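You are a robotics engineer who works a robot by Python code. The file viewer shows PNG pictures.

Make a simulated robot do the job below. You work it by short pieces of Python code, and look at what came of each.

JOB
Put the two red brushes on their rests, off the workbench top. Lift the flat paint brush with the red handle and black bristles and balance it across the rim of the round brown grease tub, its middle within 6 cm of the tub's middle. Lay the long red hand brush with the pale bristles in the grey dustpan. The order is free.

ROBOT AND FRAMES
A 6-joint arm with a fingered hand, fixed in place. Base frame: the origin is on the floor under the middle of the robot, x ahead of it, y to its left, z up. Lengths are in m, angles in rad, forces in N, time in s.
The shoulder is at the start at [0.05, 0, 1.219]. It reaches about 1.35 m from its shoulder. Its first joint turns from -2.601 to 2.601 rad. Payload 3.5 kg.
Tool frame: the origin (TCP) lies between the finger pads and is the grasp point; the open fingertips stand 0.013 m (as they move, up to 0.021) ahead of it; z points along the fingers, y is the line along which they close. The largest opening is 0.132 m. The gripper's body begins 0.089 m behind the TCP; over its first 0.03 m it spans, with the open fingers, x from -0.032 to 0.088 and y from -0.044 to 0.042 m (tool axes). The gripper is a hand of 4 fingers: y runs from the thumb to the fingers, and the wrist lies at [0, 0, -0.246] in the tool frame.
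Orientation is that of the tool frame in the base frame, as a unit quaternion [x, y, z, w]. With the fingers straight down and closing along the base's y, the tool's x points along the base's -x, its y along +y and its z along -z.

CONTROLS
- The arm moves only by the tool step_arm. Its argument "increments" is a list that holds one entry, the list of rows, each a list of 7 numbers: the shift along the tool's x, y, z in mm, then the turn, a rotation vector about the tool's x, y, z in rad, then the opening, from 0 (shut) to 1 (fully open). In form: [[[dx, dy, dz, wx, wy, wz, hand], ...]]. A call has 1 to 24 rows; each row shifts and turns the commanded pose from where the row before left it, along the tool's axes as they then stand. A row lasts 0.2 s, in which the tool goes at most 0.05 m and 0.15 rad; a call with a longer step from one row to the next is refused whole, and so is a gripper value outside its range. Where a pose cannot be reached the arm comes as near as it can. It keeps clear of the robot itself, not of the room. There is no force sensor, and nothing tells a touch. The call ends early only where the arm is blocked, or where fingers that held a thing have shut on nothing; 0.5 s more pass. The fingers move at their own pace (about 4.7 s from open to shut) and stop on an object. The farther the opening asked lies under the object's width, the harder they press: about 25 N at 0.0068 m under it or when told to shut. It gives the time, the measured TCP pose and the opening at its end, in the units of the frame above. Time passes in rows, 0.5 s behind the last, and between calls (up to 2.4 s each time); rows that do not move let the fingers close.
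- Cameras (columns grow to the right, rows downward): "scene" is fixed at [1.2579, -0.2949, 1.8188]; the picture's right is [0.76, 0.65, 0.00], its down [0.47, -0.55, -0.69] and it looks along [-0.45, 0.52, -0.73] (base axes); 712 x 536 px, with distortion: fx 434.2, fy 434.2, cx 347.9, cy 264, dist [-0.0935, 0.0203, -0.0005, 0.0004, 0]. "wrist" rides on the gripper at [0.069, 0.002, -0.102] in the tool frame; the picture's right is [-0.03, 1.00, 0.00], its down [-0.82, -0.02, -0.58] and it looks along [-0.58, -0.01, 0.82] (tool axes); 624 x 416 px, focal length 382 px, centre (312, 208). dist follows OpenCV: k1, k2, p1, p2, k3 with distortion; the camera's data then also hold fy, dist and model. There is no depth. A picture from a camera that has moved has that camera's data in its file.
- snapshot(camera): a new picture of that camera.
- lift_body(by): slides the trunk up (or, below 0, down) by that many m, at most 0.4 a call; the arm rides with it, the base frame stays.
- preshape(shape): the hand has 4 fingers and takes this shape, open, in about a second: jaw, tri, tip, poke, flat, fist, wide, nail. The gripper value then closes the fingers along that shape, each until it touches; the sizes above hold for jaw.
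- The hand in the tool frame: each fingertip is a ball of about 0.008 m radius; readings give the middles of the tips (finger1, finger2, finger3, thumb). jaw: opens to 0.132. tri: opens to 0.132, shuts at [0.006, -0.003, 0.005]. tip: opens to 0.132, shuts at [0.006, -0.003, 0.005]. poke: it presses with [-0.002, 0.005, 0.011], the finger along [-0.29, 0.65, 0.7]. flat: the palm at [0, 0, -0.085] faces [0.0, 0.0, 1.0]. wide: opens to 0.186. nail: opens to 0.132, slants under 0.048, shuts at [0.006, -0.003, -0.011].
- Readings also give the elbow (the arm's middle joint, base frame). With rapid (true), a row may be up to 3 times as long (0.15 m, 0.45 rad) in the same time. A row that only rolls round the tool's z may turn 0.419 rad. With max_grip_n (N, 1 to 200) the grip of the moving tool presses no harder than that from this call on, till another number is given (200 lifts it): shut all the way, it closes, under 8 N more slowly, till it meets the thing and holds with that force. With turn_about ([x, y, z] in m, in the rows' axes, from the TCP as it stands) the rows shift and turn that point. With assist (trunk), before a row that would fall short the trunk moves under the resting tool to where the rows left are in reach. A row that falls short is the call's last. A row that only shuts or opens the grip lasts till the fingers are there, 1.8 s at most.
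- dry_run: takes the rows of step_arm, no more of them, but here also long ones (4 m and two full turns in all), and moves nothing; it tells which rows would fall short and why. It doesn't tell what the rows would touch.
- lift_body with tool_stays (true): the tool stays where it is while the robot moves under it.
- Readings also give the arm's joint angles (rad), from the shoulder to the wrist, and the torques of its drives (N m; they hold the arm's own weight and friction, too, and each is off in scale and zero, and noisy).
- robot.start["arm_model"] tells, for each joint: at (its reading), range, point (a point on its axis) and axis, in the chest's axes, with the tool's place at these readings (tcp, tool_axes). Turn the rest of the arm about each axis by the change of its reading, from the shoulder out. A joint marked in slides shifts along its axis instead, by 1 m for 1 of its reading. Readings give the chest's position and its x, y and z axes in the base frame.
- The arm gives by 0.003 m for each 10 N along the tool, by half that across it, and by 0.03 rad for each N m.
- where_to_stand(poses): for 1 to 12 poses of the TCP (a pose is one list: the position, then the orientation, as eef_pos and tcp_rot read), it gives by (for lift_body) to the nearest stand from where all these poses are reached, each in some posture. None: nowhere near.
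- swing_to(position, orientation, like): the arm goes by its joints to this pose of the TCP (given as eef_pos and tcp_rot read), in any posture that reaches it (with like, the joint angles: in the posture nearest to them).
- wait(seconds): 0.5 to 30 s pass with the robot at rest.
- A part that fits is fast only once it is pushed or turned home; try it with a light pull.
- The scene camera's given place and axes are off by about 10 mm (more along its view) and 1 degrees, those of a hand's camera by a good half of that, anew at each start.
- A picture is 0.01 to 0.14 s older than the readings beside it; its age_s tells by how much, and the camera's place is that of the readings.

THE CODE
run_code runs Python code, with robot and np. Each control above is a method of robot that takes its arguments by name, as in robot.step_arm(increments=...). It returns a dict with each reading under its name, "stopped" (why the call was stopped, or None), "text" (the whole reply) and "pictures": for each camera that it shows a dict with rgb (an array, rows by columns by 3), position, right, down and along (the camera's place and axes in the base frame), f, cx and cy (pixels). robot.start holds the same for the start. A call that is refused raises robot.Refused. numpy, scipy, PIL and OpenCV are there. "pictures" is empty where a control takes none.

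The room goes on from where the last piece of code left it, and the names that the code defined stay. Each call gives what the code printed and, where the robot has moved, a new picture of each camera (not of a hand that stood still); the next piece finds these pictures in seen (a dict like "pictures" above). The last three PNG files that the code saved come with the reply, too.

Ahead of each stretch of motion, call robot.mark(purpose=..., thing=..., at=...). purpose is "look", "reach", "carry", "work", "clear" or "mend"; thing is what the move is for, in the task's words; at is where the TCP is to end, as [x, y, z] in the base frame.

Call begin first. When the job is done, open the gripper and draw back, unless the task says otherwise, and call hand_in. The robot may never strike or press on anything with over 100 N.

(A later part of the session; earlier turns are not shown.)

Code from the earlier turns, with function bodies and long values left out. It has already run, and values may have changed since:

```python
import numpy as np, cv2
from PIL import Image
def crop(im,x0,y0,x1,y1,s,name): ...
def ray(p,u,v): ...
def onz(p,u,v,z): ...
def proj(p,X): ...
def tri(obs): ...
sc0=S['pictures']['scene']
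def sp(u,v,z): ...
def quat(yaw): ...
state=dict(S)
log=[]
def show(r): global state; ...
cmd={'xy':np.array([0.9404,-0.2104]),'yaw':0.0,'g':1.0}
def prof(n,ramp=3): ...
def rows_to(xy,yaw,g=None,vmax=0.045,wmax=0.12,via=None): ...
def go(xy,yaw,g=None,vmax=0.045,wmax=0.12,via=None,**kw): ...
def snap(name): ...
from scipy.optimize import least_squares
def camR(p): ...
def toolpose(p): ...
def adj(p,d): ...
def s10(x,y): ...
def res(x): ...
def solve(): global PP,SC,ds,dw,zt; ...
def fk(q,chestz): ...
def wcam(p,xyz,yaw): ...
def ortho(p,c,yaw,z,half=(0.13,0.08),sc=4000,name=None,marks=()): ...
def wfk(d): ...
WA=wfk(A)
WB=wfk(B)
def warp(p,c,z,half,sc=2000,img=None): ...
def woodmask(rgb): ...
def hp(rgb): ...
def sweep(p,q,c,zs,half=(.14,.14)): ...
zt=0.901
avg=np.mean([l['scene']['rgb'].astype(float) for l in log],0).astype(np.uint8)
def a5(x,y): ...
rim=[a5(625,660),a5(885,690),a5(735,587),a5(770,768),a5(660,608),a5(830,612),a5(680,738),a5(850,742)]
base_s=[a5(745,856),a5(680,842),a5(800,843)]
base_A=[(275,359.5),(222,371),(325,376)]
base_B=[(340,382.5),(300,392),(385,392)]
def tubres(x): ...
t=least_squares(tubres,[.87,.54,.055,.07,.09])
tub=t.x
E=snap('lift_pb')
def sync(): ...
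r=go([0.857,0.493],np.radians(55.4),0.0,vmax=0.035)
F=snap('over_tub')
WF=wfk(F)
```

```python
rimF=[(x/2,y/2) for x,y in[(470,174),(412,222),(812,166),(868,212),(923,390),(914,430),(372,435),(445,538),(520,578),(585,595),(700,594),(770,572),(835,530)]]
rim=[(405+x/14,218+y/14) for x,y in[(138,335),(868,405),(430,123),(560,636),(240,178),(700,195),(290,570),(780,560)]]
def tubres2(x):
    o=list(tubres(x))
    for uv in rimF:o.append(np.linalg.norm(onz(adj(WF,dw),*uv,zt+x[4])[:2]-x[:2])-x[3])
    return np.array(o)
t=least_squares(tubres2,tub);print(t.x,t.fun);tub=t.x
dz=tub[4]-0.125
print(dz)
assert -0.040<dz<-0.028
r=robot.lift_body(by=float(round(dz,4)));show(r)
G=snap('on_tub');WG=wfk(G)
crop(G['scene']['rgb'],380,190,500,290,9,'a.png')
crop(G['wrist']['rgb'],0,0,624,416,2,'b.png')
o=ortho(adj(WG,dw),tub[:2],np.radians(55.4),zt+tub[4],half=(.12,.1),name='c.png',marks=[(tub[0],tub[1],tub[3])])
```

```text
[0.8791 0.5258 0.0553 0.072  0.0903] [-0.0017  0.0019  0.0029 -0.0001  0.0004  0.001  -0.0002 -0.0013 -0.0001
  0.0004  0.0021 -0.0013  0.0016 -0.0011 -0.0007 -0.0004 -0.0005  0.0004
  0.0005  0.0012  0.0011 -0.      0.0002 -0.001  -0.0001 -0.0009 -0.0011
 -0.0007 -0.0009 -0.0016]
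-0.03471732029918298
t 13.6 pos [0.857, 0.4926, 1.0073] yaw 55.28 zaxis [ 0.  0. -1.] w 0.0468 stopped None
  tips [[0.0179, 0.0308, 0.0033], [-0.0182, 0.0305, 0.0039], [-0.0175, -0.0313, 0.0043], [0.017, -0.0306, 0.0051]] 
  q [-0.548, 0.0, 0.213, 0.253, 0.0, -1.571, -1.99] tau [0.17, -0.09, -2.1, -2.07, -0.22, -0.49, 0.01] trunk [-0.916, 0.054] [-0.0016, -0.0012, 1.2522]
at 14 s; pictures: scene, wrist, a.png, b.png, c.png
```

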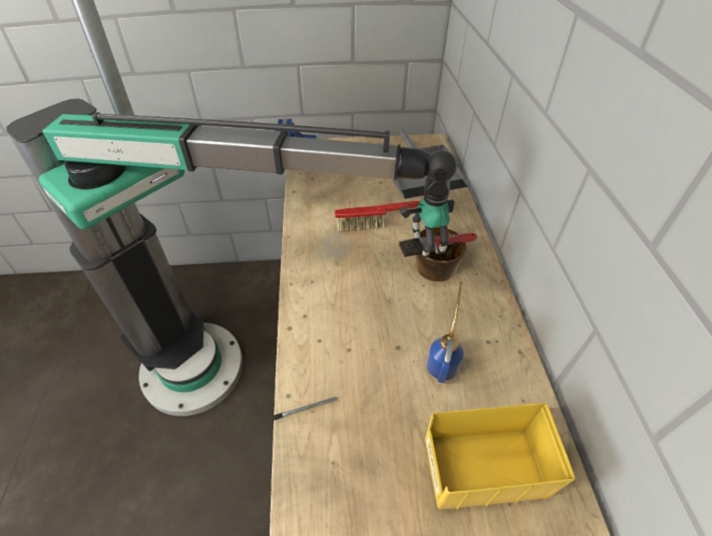

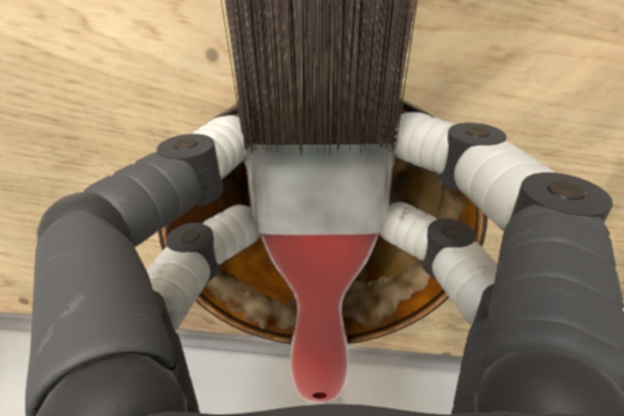

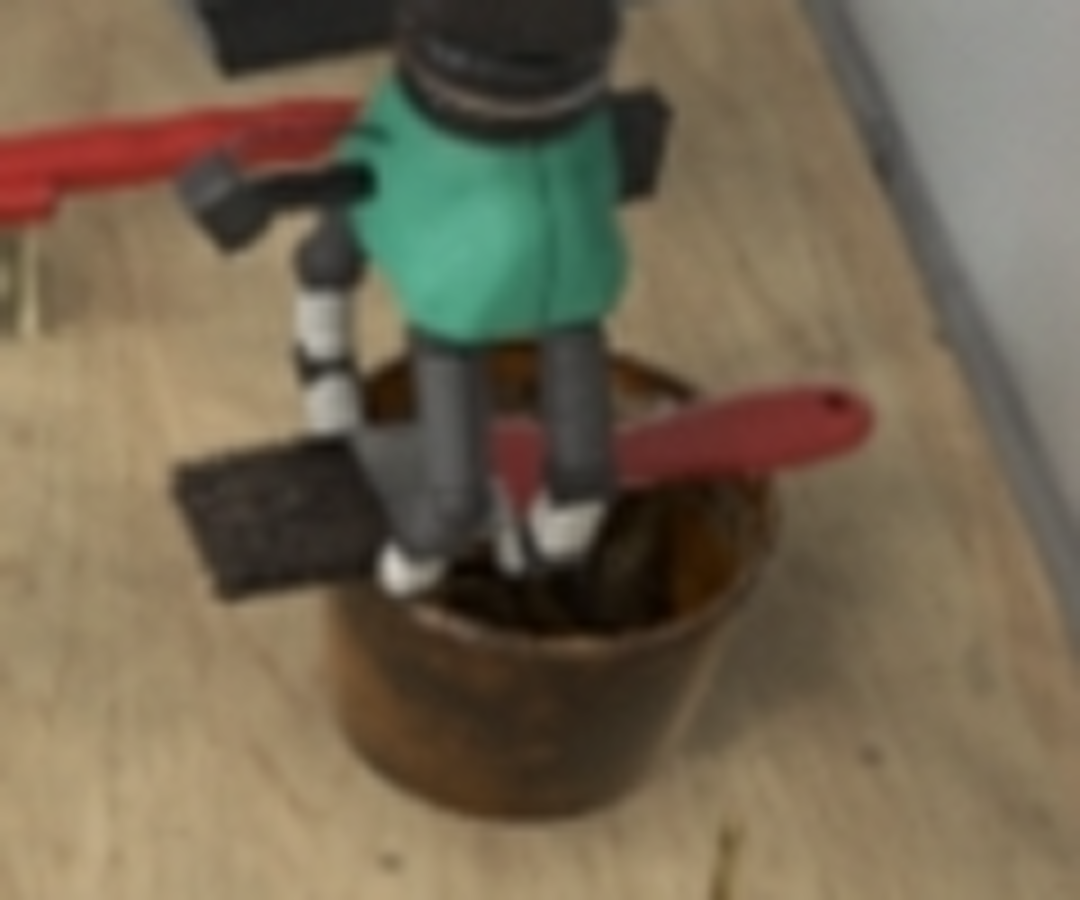

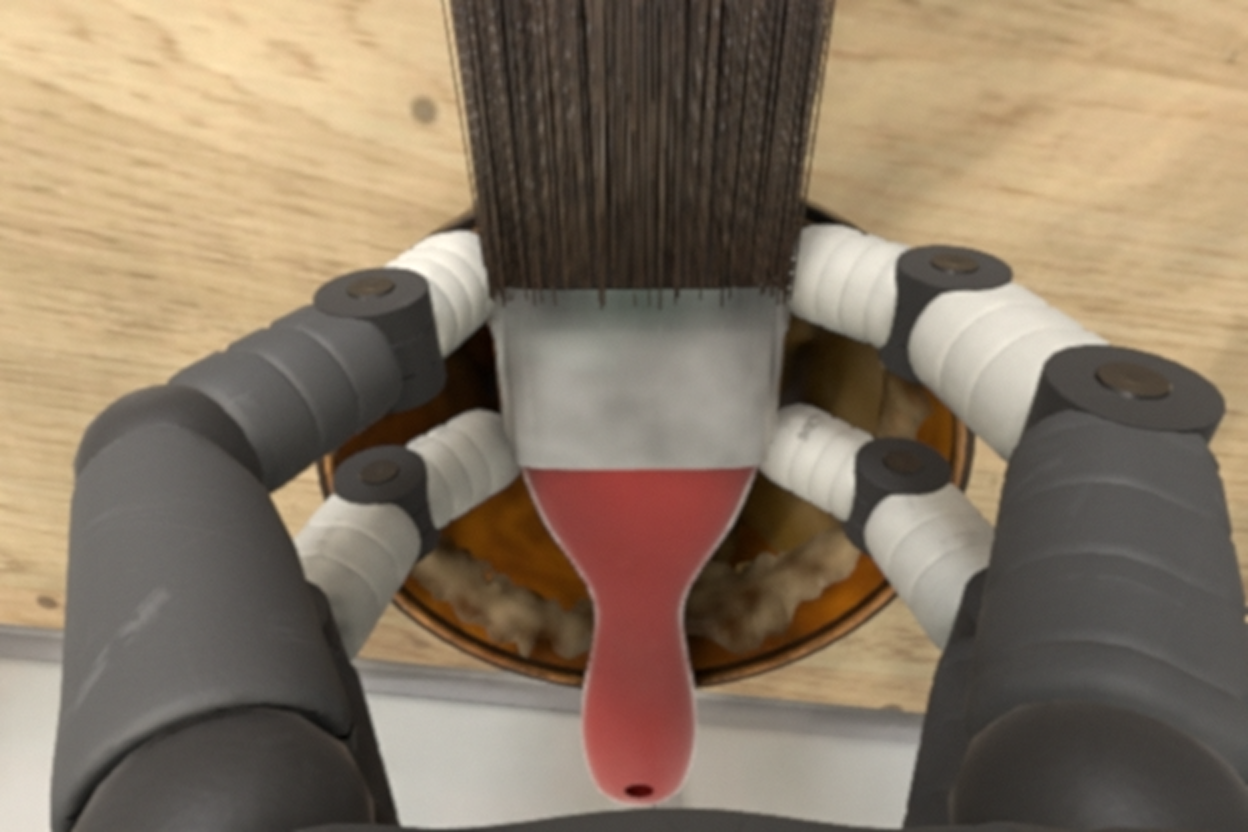

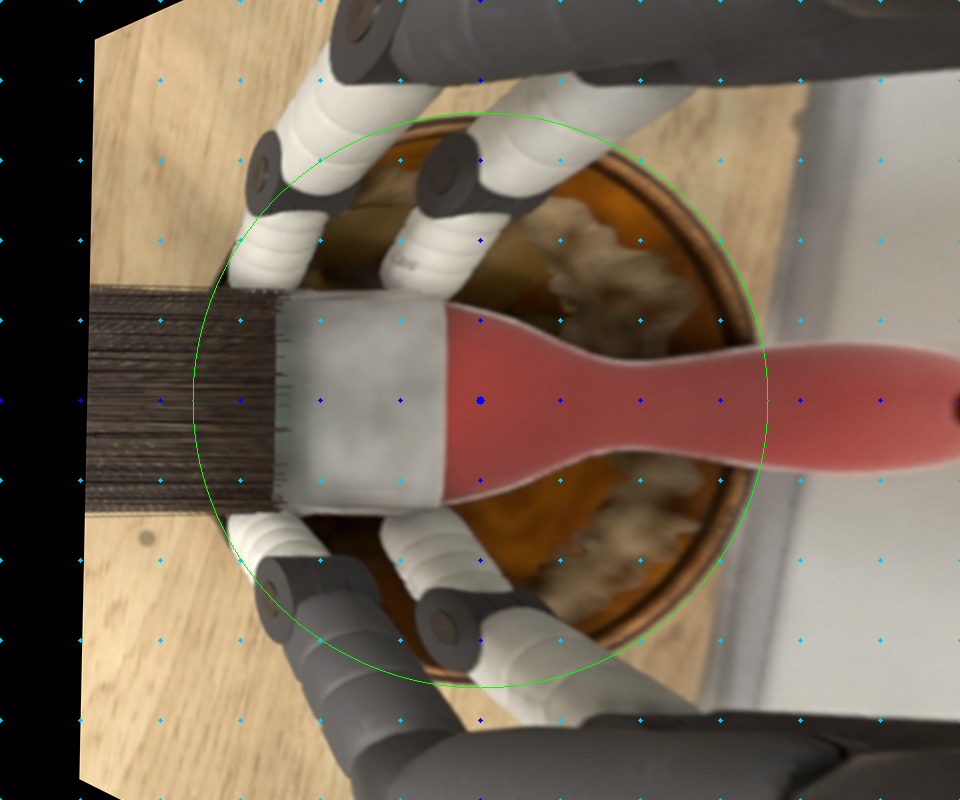

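```python
robot.mark(purpose='clear',thing='flat paint brush on the grease tub',at=[0.857,0.493,1.047])
r=robot.step_arm(increments=[[[0,0,0,0,0,0,0.53]]]);cmd['g']=0.53;show(r)
H=snap('open_tub')
assert r['width']>0.062
r=robot.lift_body(by=0.042);show(r)
I=snap('above_tub');WI=wfk(I)
crop(I['scene']['rgb'],380,190,500,290,9,'a.png')
o=ortho(adj(WI,dw),tub[:2],np.radians(55.4),zt+tub[4]+0.012,half=(.14,.1),name='c.png',marks=[(tub[0],tub[1],tub[3])])
crop(I['scene']['rgb'],325,185,435,245,10,'b.png')
```

```text
t 15.1 pos [0.8565, 0.4889, 1.0063] yaw 55.44 zaxis [-0.0134 -0.0003 -0.9999] w 0.0723 stopped None
  tips [[0.0177, 0.0458, 0.0052], [-0.0179, 0.0431, 0.0056], [-0.018, -0.0424, 0.0059], [0.018, -0.0455, 0.0049]] 
  q [-0.543, 0.0, 0.213, 0.255, 0.007, -1.581, -1.995] tau [-3.3, -0.07, 0.22, 0.18, 0.55, 0.37, 0.07] trunk [-0.916, 0.054] [-0.0011, -0.0015, 1.2519]
t 16.0 pos [0.8573, 0.4925, 1.018] yaw 55.28 zaxis [-0.0027  0.0008 -1.    ] w 0.0715 stopped the held thing left the tool; the commanded pose is now the measured one
  tips [[0.0177, 0.0458, 0.0052], [-0.0182, 0.0449, 0.0042], [-0.0182, -0.0444, 0.005], [0.0188, -0.0435, 0.0053]] 
  q [-0.546, 0.0, 0.213, 0.253, 0.002, -1.573, -1.99] tau [-0.03, -0.06, -0.74, -0.67, -0.03, -0.05, 0.0] trunk [-0.931, 0.039] [0.0005, 0.0008, 1.2651]
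at 16 s; pictures: scene, wrist, a.png, c.png, b.png
```

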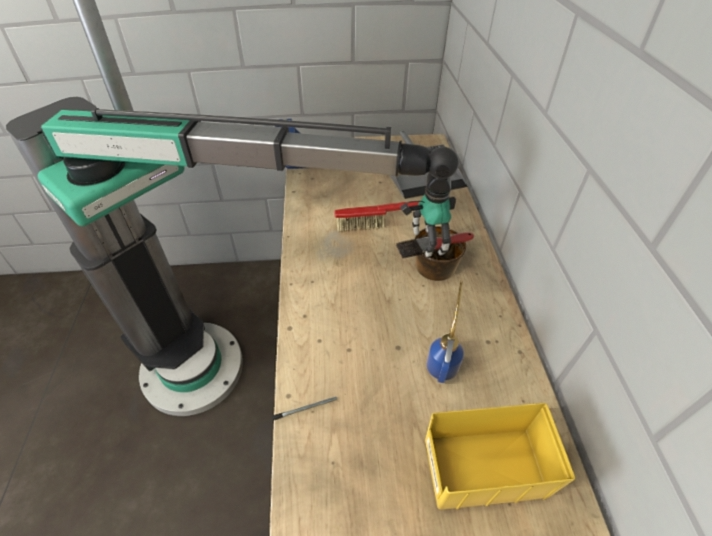

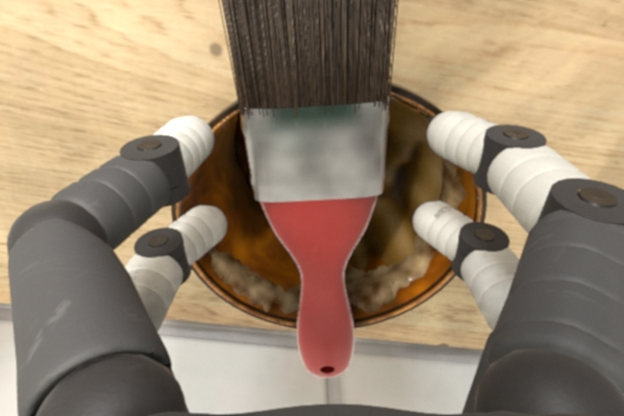

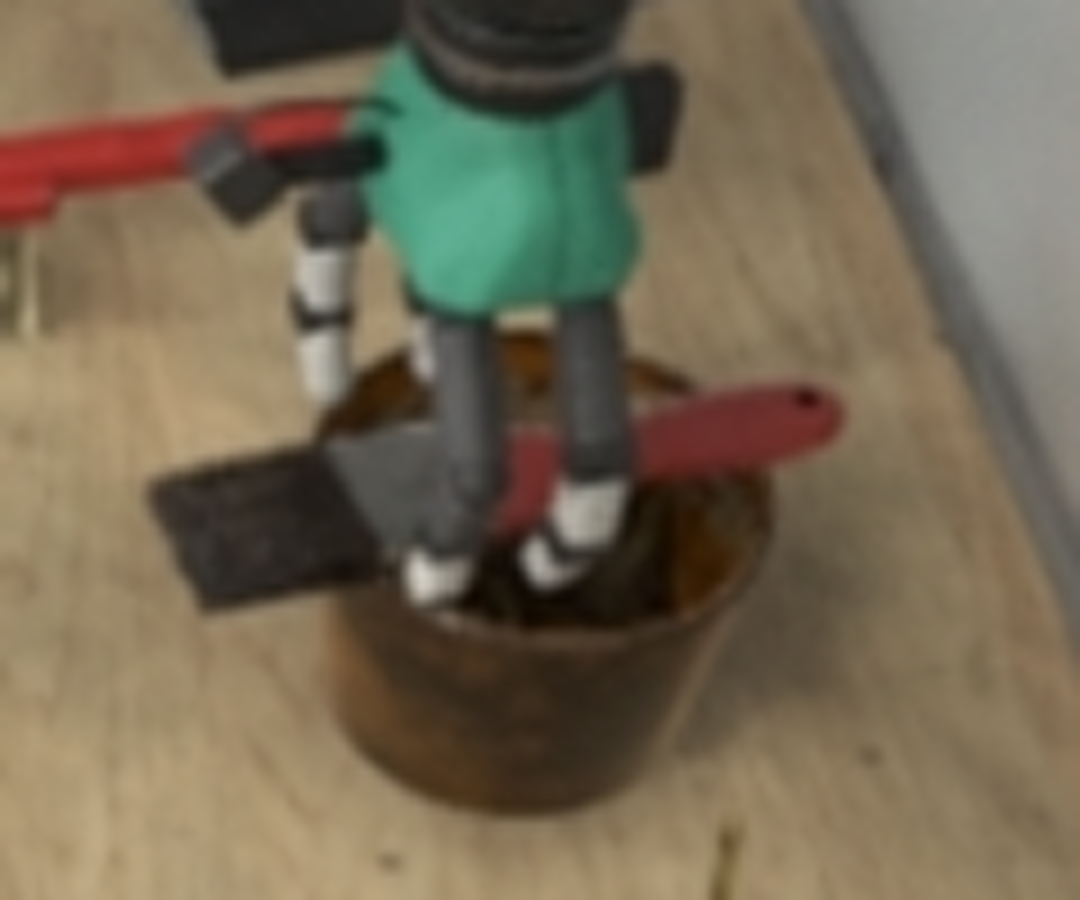

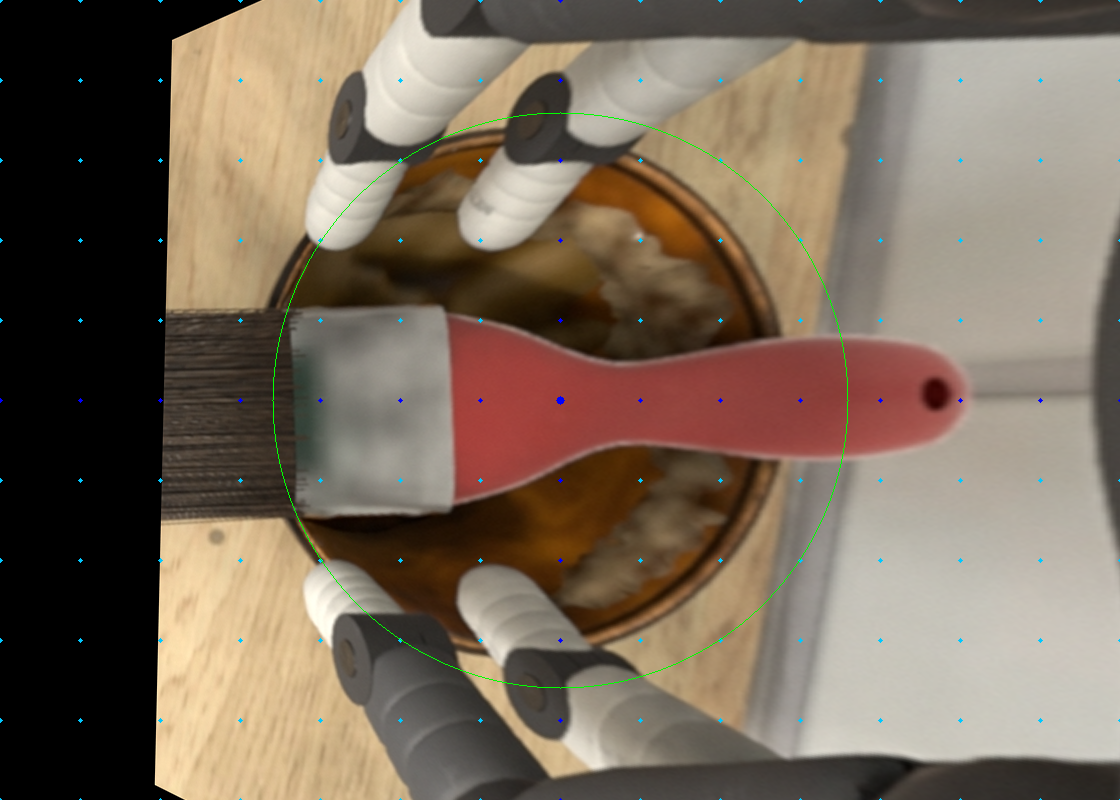

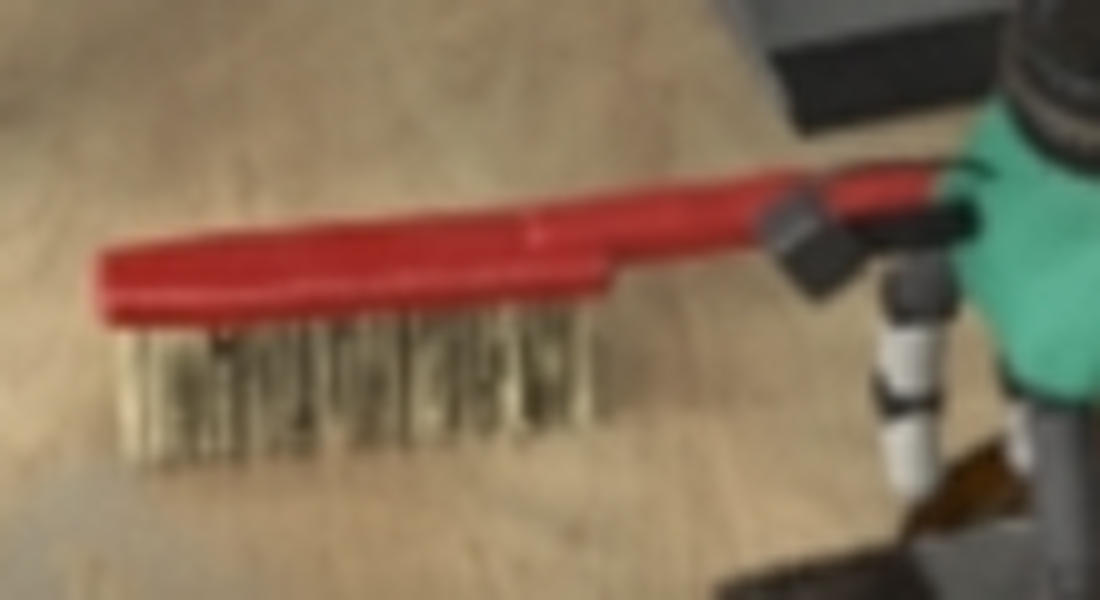

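```python
r=robot.lift_body(by=0.03);show(r)
J=snap('above_tub2');WJ=wfk(J)
def b10(x,y):return(325+x/10,185+y/10)
a=onz(SC,*b10(130,467),zt);b=onz(SC,*b10(595,427),zt);print(a,b,np.degrees(np.arctan2(*(b-a)[1::-1])))
for h in(.05,.06,.07,.08):
    print(h,'blk bottom near',onz(SC,*b10(105,330),zt+h),onz(SC,*b10(612,292),zt+h),'top far',onz(SC,*b10(100,252),zt+h),'handle end',onz(SC,*a5(668,465),zt+h))
def c9(x,y):return(370+x/9,120+y/9)
pan={k:onz(SC,*c9(*v),zt+h) for k,(v,h) in dict(FL=((318,707),0),FR=((880,595),0),BR=((645,310),.003),BLo=((125,400),0),lipL=((292,632),.003),lipR=((828,532),.003),tBL=((133,312),.05),tBR=((658,226),.05)).items()}
print(pan)
```

```text
t 17.0 pos [0.8578, 0.4926, 1.0493] yaw 55.28 zaxis [-0.0027  0.0008 -1.    ] w 0.0701 stopped None
  tips [[0.0177, 0.0429, 0.0053], [-0.0176, 0.0431, 0.0052], [-0.0173, -0.0423, 0.0049], [0.0194, -0.0427, 0.0053]] 
  q [-0.546, 0.0, 0.213, 0.253, 0.002, -1.573, -1.99] tau [0.08, -0.07, 0.04, 0.01, -0.02, -0.04, -0.01] trunk [-0.961, 0.009] [-0.0, -0.0005, 1.2957]
[0.5605 0.4544 0.901 ] [0.6604 0.5653 0.901 ] 48.01312292808072
0.05 blk bottom near [0.5503 0.4557 0.951 ] [0.658  0.5725 0.951 ] top far [0.5236 0.4829 0.951 ] handle end [0.7151 0.6961 0.951 ]
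0.06 blk bottom near [0.5584 0.4471 0.961 ] [0.6649 0.5625 0.961 ] top far [0.532  0.4739 0.961 ] handle end [0.7213 0.6847 0.961 ]
0.07 blk bottom near [0.5664 0.4385 0.971 ] [0.6717 0.5526 0.971 ] top far [0.5404 0.465  0.971 ] handle end [0.7275 0.6733 0.971 ]
0.08 blk bottom near [0.5745 0.4299 0.981 ] [0.6786 0.5426 0.981 ] top far [0.5488 0.4561 0.981 ] handle end [0.7337 0.662  0.981 ]
{'FL': array([0.6227, 0.7321, 0.901 ]), 'FR': array([0.7496, 0.9388, 0.901 ]), 'BR': array([0.569 , 1.0507, 0.904 ]), 'BLo': array([0.439 , 0.8502, 0.901 ]), 'lipL': array([0.5894, 0.7609, 0.904 ]), 'lipR': array([0.7136, 0.9585, 0.904 ]), 'tBL': array([0.4465, 0.8415, 0.951 ]), 'tBR': array([0.573 , 1.0419, 0.951 ])}
at 17 s; pictures: scene, wrist
```

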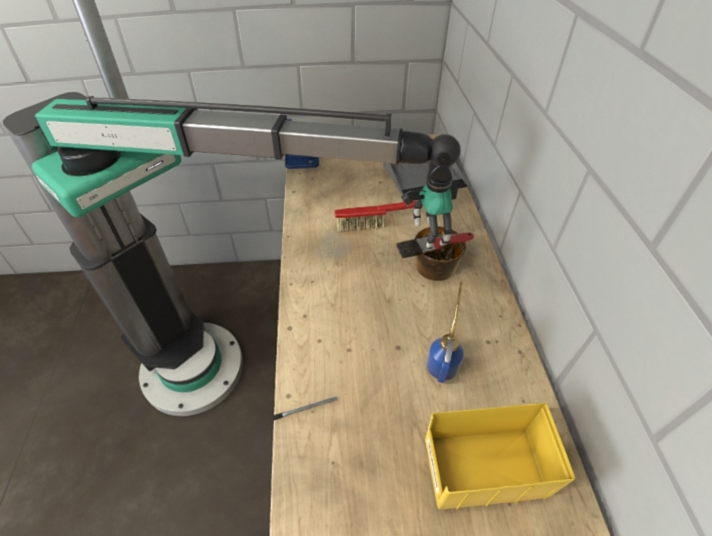

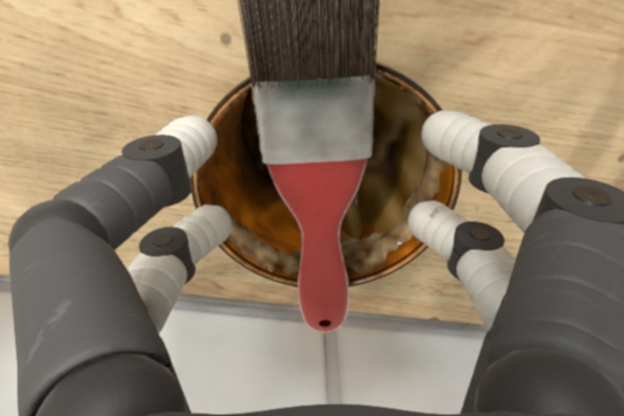

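```python
robot.mark(purpose='reach',thing='long red hand brush with the pale bristles',at=[0.608,0.538,0.966])
sync()
r=go([0.608,0.538],np.radians(48.7),0.47,vmax=0.042)
K=snap('over_hb');WK=wfk(K)
crop(K['scene']['rgb'],310,130,490,290,6,'a.png')
crop(K['wrist']['rgb'],0,0,624,416,2,'b.png')
```

```text
sync {'xy': array([0.8577, 0.492 ]), 'yaw': 0.9653138408336269, 'g': 0.53} [0.8577 0.4914 1.0482]
t 19.4 pos [0.6068, 0.5381, 1.0487] yaw 48.67 zaxis [ 0.0008 -0.0018 -1.    ] w 0.0617 stopped None
  tips [[0.0181, 0.0395, 0.0048], [-0.0177, 0.0385, 0.0046], [-0.0177, -0.0388, 0.0047], [0.0187, -0.0395, 0.0044]] 
  q [-0.768, 0.0, 0.129, 0.166, -0.002, -1.573, -1.655] tau [0.55, -0.09, 0.24, 0.19, 0.03, -0.12, -0.04] trunk [-0.961, 0.009] [-0.0001, -0.0006, 1.2957]
at 19 s; pictures: scene, wrist, a.png, b.png
```

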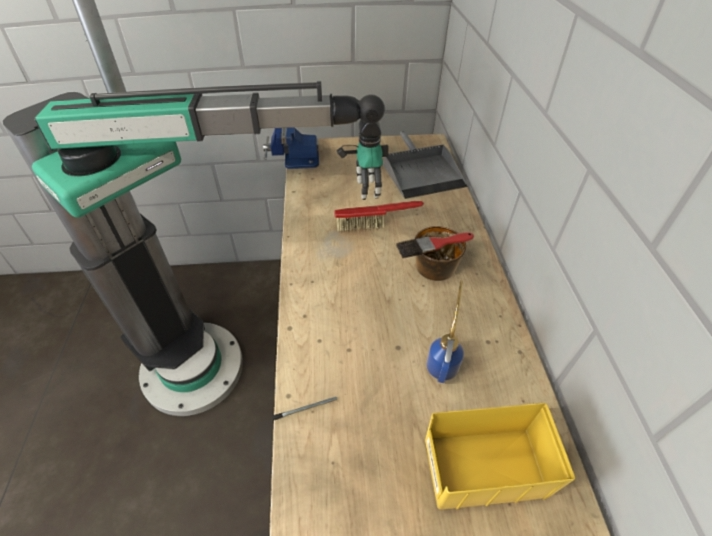

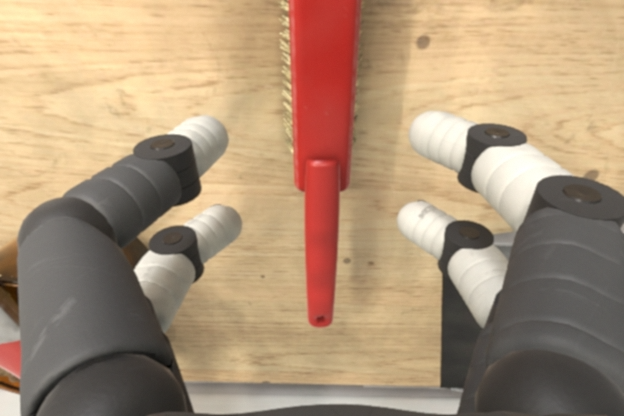

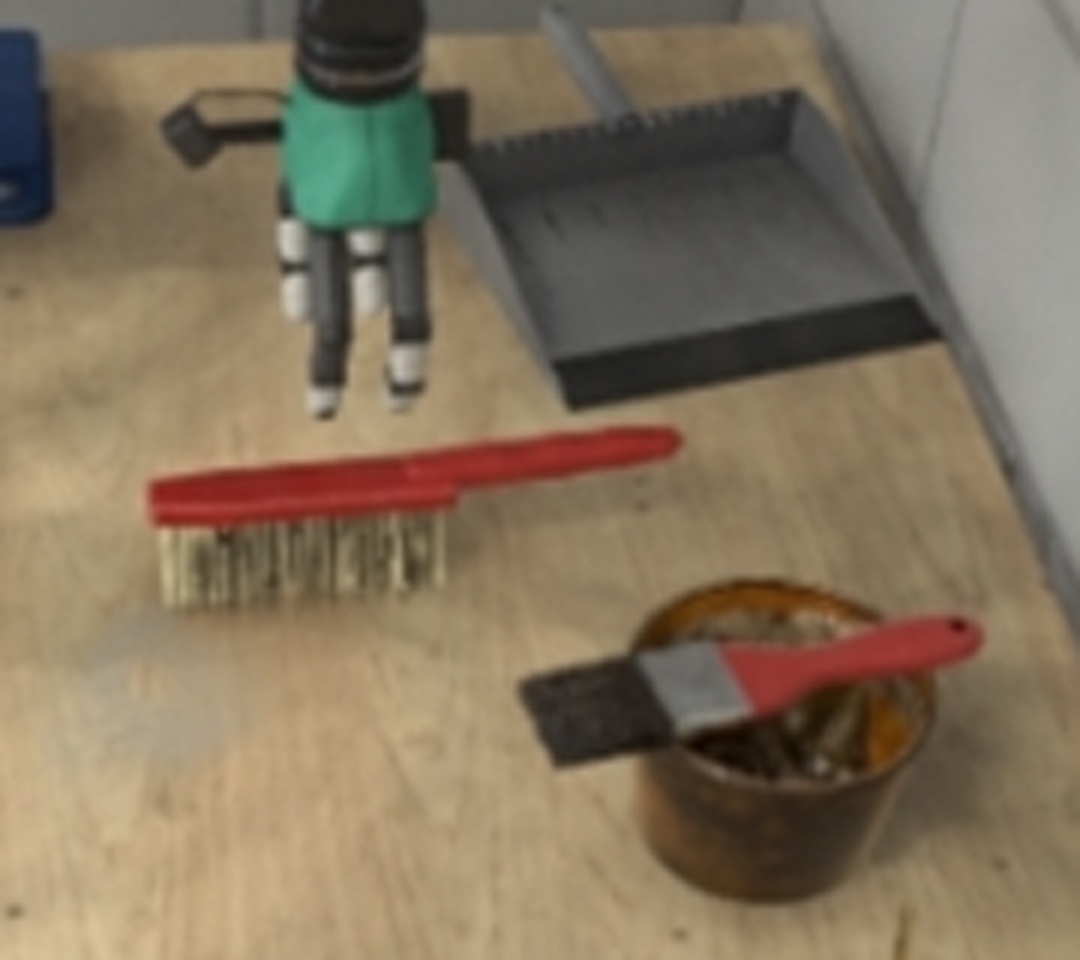

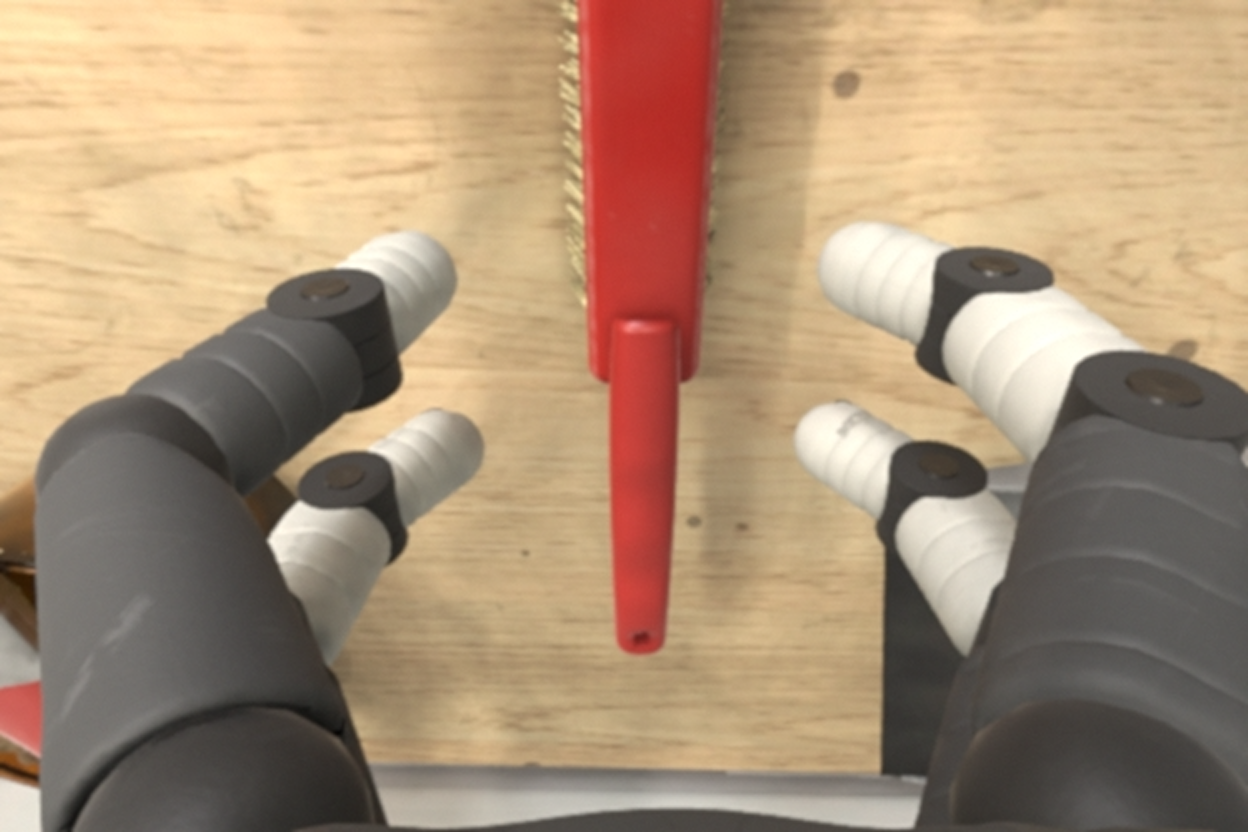

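```python
def a6(x,y):return(310+x/6,130+y/6)
WKa=adj(WK,dw)
for n,s_,w_ in [('handle start',a6(413,470),(321.5,163)),('handle end',a6(682,438),(320.5,326)),('blk corner',a6(458,494),(296,188)),('knot',a6(641,508),(346.5,260.5)),('knot2',a6(638,483),(371,263.5)),('knot3',a5(450,361),(592,175)),('panFR',a6(945,338),(441,387))]:
    print(n,tri([(SC,*s_),(WKa,*w_)]))
o1=ortho(WKa,cmd['xy'],cmd['yaw'],0.962,half=(.2,.05),sc=3000);o2=ortho(adj(K['scene'],ds),cmd['xy'],cmd['yaw'],0.962,half=(.2,.05),sc=3000)
Image.fromarray(np.vstack([o1,o2])).save('a.png')
avg=np.mean([sc0['rgb']]+[robot.snapshot(camera='scene')['pictures']['scene']['rgb'] for i in range(3)],0).astype(np.uint8)
crop(avg,330,198,395,238,18,'b.png')
```

```text
handle start (array([0.6303, 0.5675, 0.9616]), [array([-0.5,  0.3]), array([0.6, 2.8])])
handle end (array([0.7263, 0.6747, 0.968 ]), [array([-0.2,  0.4]), array([0.7, 1.8])])
blk corner (array([0.6563, 0.5724, 0.9562]), [array([-0.5,  0.4]), array([0.7, 2.8])])
knot (array([0.7019, 0.6851, 0.9007]), [array([-0.2,  0.3]), array([0.5, 1.3])])
knot2 (array([0.6875, 0.7038, 0.8996]), [array([-0.1,  0.2]), array([0.3, 0.8])])
knot3 (array([0.4996, 0.7458, 0.9017]), [array([-0.4,  0.6]), array([1.6, 2.9])])
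panFR (array([0.7508, 0.9333, 0.901 ]), [array([-0.2,  0.6]), array([1.1, 1.7])])
at 19 s; pictures: a.png, b.png
```

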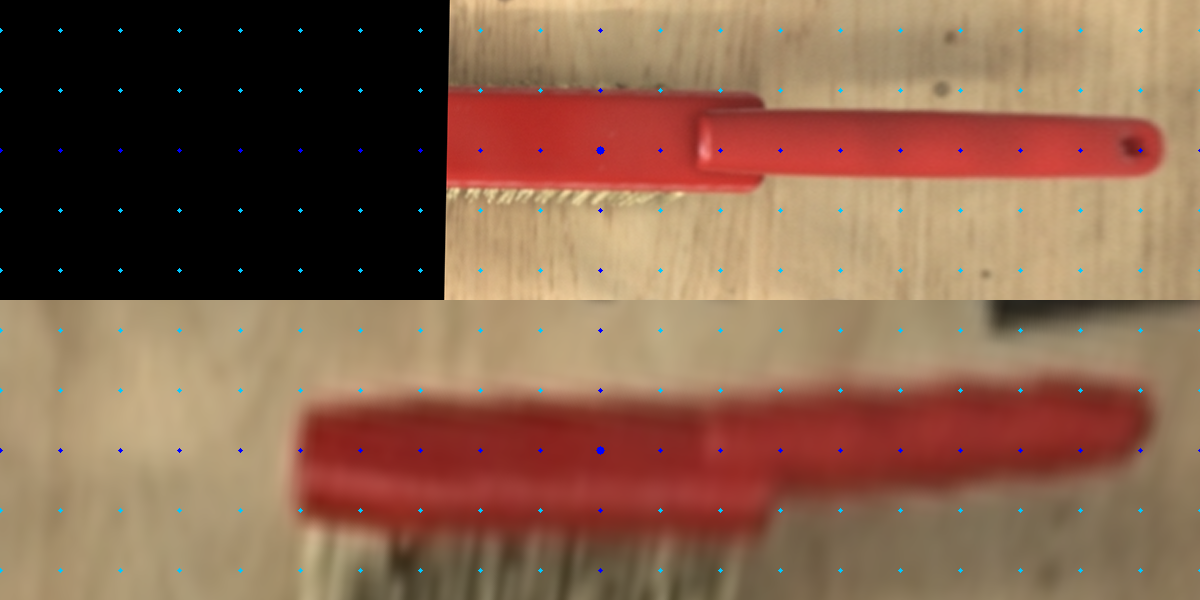

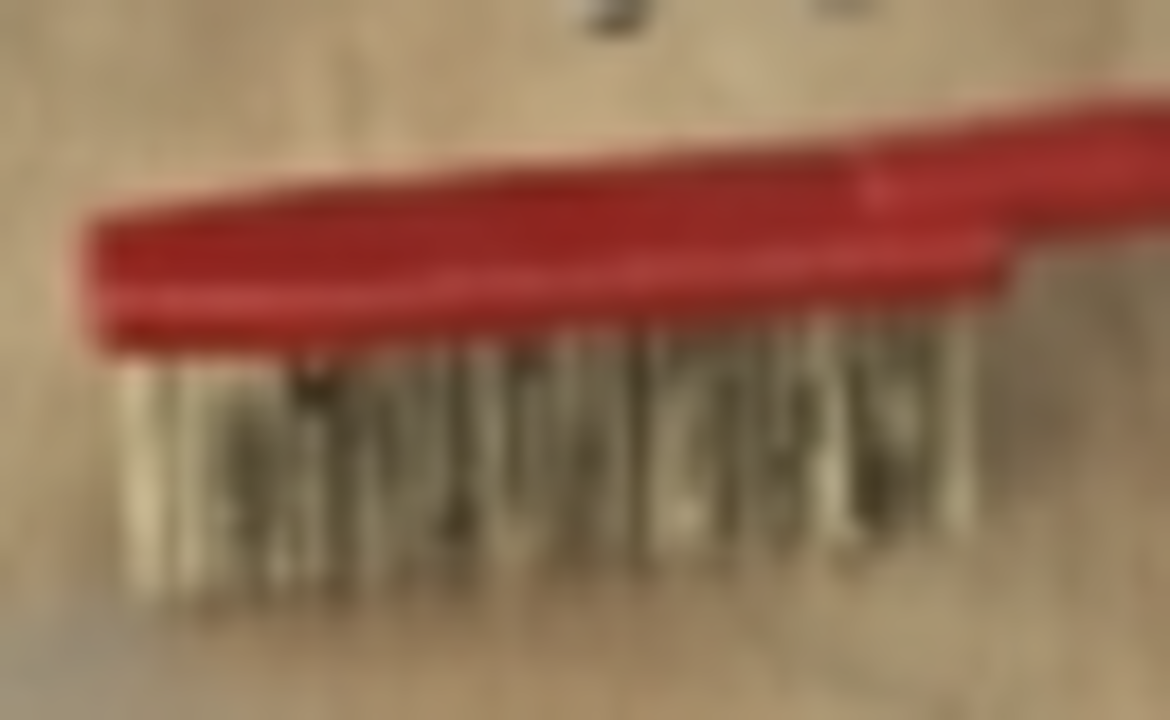

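```python
robot.mark(purpose='reach',thing='long red hand brush with the pale bristles',at=[0.606,0.540,0.959])
r=robot.lift_body(by=-0.0895);show(r)
L=snap('down_hb');WL=wfk(L);WLa=adj(WL,dw);print(fk(state['joint angles'],state['chest position'][2]-0.0012)[0])
o1=ortho(WLa,cmd['xy'],cmd['yaw'],0.959,half=(.2,.05),sc=3000);o2=ortho(WKa,cmd['xy'],cmd['yaw'],0.959,half=(.2,.05),sc=3000)
Image.fromarray(np.vstack([o1,o2])).save('a.png')
crop(L['scene']['rgb'],325,175,435,245,10,'b.png')
```

```text
t 21.0 pos [0.6079, 0.5387, 0.9592] yaw 48.67 zaxis [ 0.  0. -1.] w 0.0617 stopped None
  tips [[0.0181, 0.0395, 0.0048], [-0.0177, 0.0385, 0.0046], [-0.0177, -0.0388, 0.0047], [0.0187, -0.0395, 0.0044]] 
  q [-0.768, 0.0, 0.129, 0.166, 0.0, -1.573, -1.655] tau [-0.28, -0.08, 0.15, -0.03, -0.02, -0.03, 0.0] trunk [-0.871, 0.099] [-0.0002, 0.0005, 1.2044]
[0.607  0.538  0.9569]
at 21 s; pictures: scene, wrist, a.png, b.png
```

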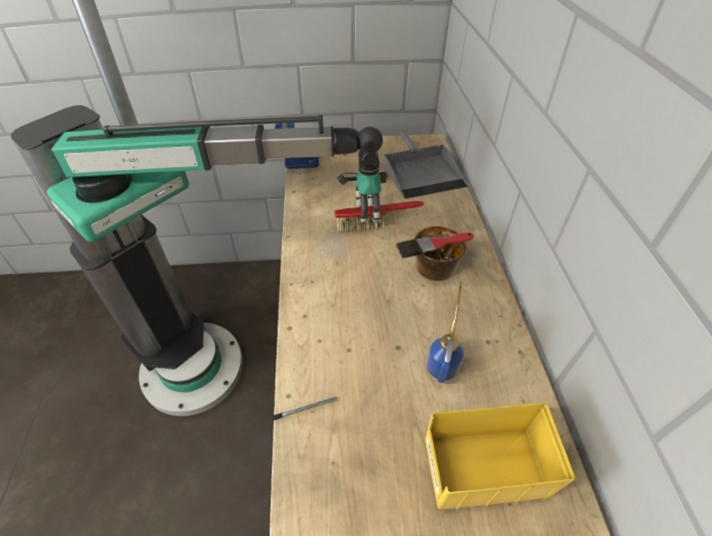

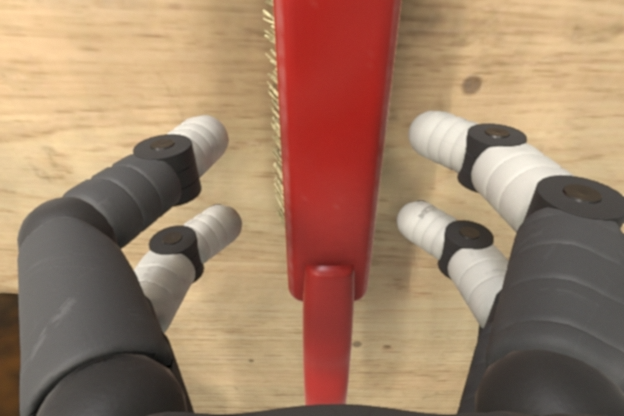

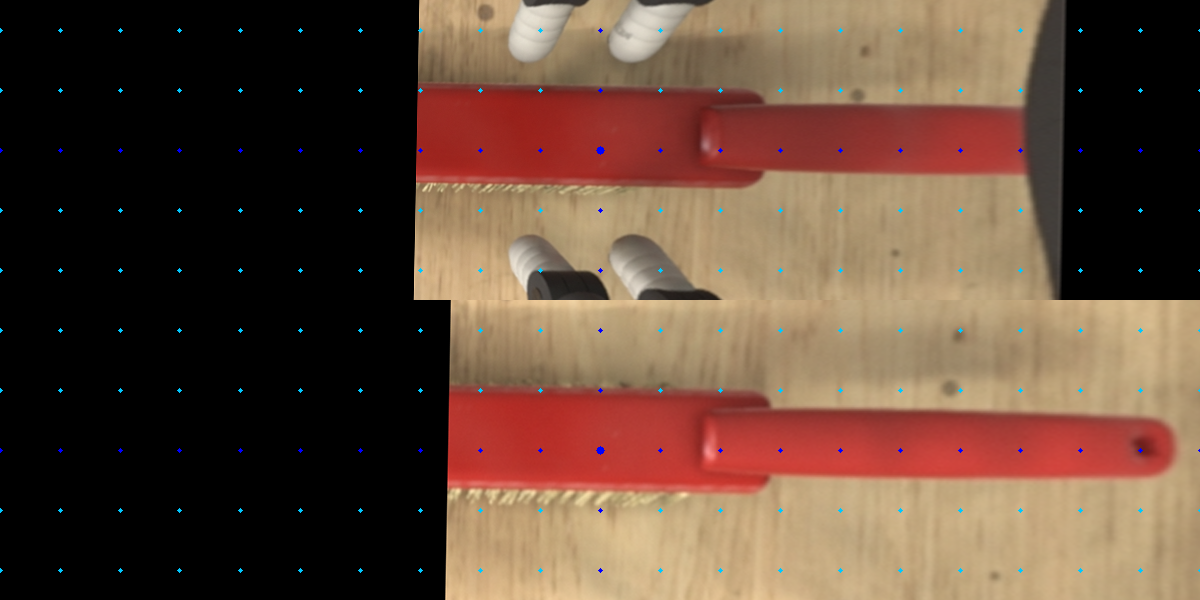

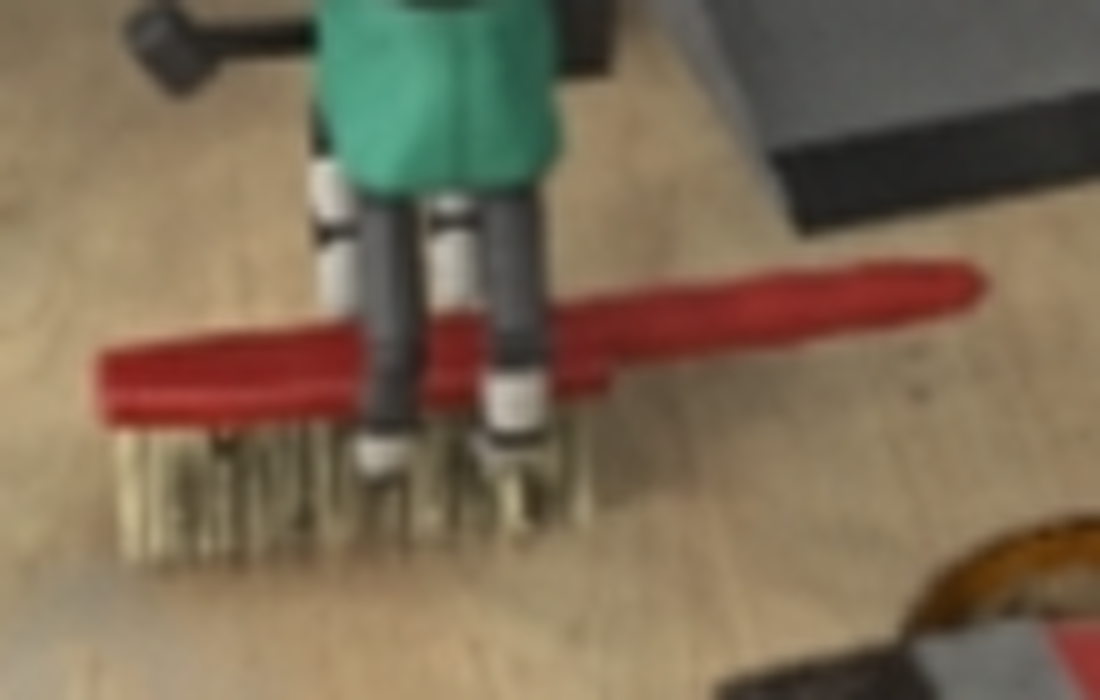

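```python
t,R=fk(state['joint angles'],1.2047)
tips=t+np.array(state['fingertips'])@R.T
avg=np.mean([robot.snapshot(camera='scene')['pictures']['scene']['rgb'] for i in range(4)],0).astype(np.uint8)
def ov(img):
    o=cv2.resize(img[195:235,345:395],None,fx=14,fy=14,interpolation=cv2.INTER_CUBIC)
    for X in tips:
        uv=(proj(SC,X)[0]-[345,195])*14;cv2.circle(o,tuple(int(v) for v in uv),int(.008*434/1.33*14),(0,255,0),1)
    for x in(-.018,.018,.05):
        uv=(proj(SC,t+R@[x,0.004-0.0168,0.005])[0]-[345,195])*14;cv2.circle(o,tuple(int(v) for v in uv),3,(0,255,255),-1)
    return o
Image.fromarray(np.hstack([ov(avg),ov(K['scene']['rgb'])])).save('a.png');print(t)
for wk,wl in(((321.5,160),(330,266)),((305,191),(303,301)),((340,190.5),(354,300.5)),((423,42),(472,85))):
    print(tri([(WKa,*wk),(WLa,*wl)]))
```

```text
[0.607  0.538  0.9584]
(array([0.628 , 0.5662, 0.9587]), [array([ 1.9, -0.2]), array([-2.8,  0.2])])
(array([0.6522, 0.5767, 0.9559]), [array([0.9, 0. ]), array([-1.3, -0. ])])
(array([0.6349, 0.5912, 0.9565]), [array([ 1.1, -0.2]), array([-1.6,  0.2])])
(array([0.5433, 0.5688, 0.902 ]), [array([ 0.7, -0.8]), array([-1. ,  1.1])])
at 21 s; pictures: a.png
```

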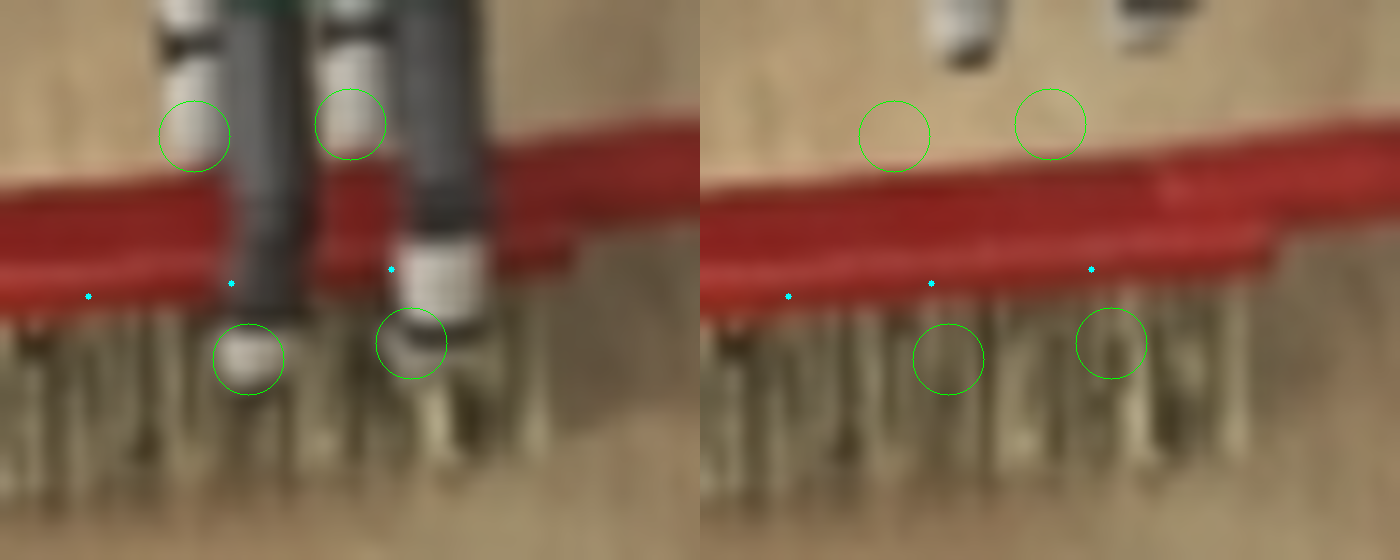

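```python
r=robot.step_arm(increments=[[[0,4,0,0,0,0.017,0.42],[0,0,0,0,0,0,0.0]]],max_grip_n=18);cmd['g']=0.0;show(r)
M=snap('grip_hb');WM=wfk(M)
crop(M['scene']['rgb'],325,175,435,245,10,'b.png')
# plan the place in the pan
FL,FR,BR,BL=[pan[k][:2] for k in('FL','FR','BR','BLo')]
pu=(FR-FL)/np.linalg.norm(FR-FL);pv=np.array([-pu[1],pu[0]]);pc=(FL+FR+BR+BL)/4
print('pan centre',pc,'yaw',np.degrees(np.arctan2(pu[1],pu[0])))
for k,v in pan.items():print(k,(v[:2]-pc)@pu,(v[:2]-pc)@pv)
print('bench back edge',onz(WKa,190,382,zt),onz(WKa,440,387,zt),'wall line',onz(WKa,195,397,zt))
o=ortho(SC,pc,np.arctan2(pu[1],pu[0]),zt+.003,half=(.2,.18),sc=2500,name='a.png')
```

```text
t 22.8 pos [0.6043, 0.5405, 0.9598] yaw 47.8 zaxis [-0.0037 -0.0016 -1.    ] w 0.0322 stopped None
  tips [[0.0186, 0.0235, 0.0046], [-0.0183, 0.0228, 0.0056], [-0.018, -0.0229, 0.0044], [0.0178, -0.0233, 0.005]] 
  q [-0.773, 0.0, 0.129, 0.168, 0.0, -1.573, -1.632] tau [0.01, -0.07, 0.26, 0.23, -0.01, -0.05, 0.0] trunk [-0.871, 0.099] [-0.0001, 0.0007, 1.2044]
pan centre [0.5951 0.893 ] yaw 58.444992940288266
FL -0.122606628253159 -0.10767998743453709
FR 0.119906855686401 -0.10767998743453709
BR 0.12075977288030858 0.10473409127617156
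BLo -0.11806000031355043 0.11062588359290285
lipL -0.11552159680257915 -0.0642704990088272
lipR 0.11793748522467185 -0.06673958384775402
tBL -0.12161847489599008 0.09965895735511127
tBR 0.11535721185174368 0.09668354340641895
bench back edge [0.9742 0.7107 0.901 ] [0.7508 0.9282 0.901 ] wall line [0.9977 0.7366 0.901 ]
at 23 s; pictures: scene, wrist, b.png, a.png
```

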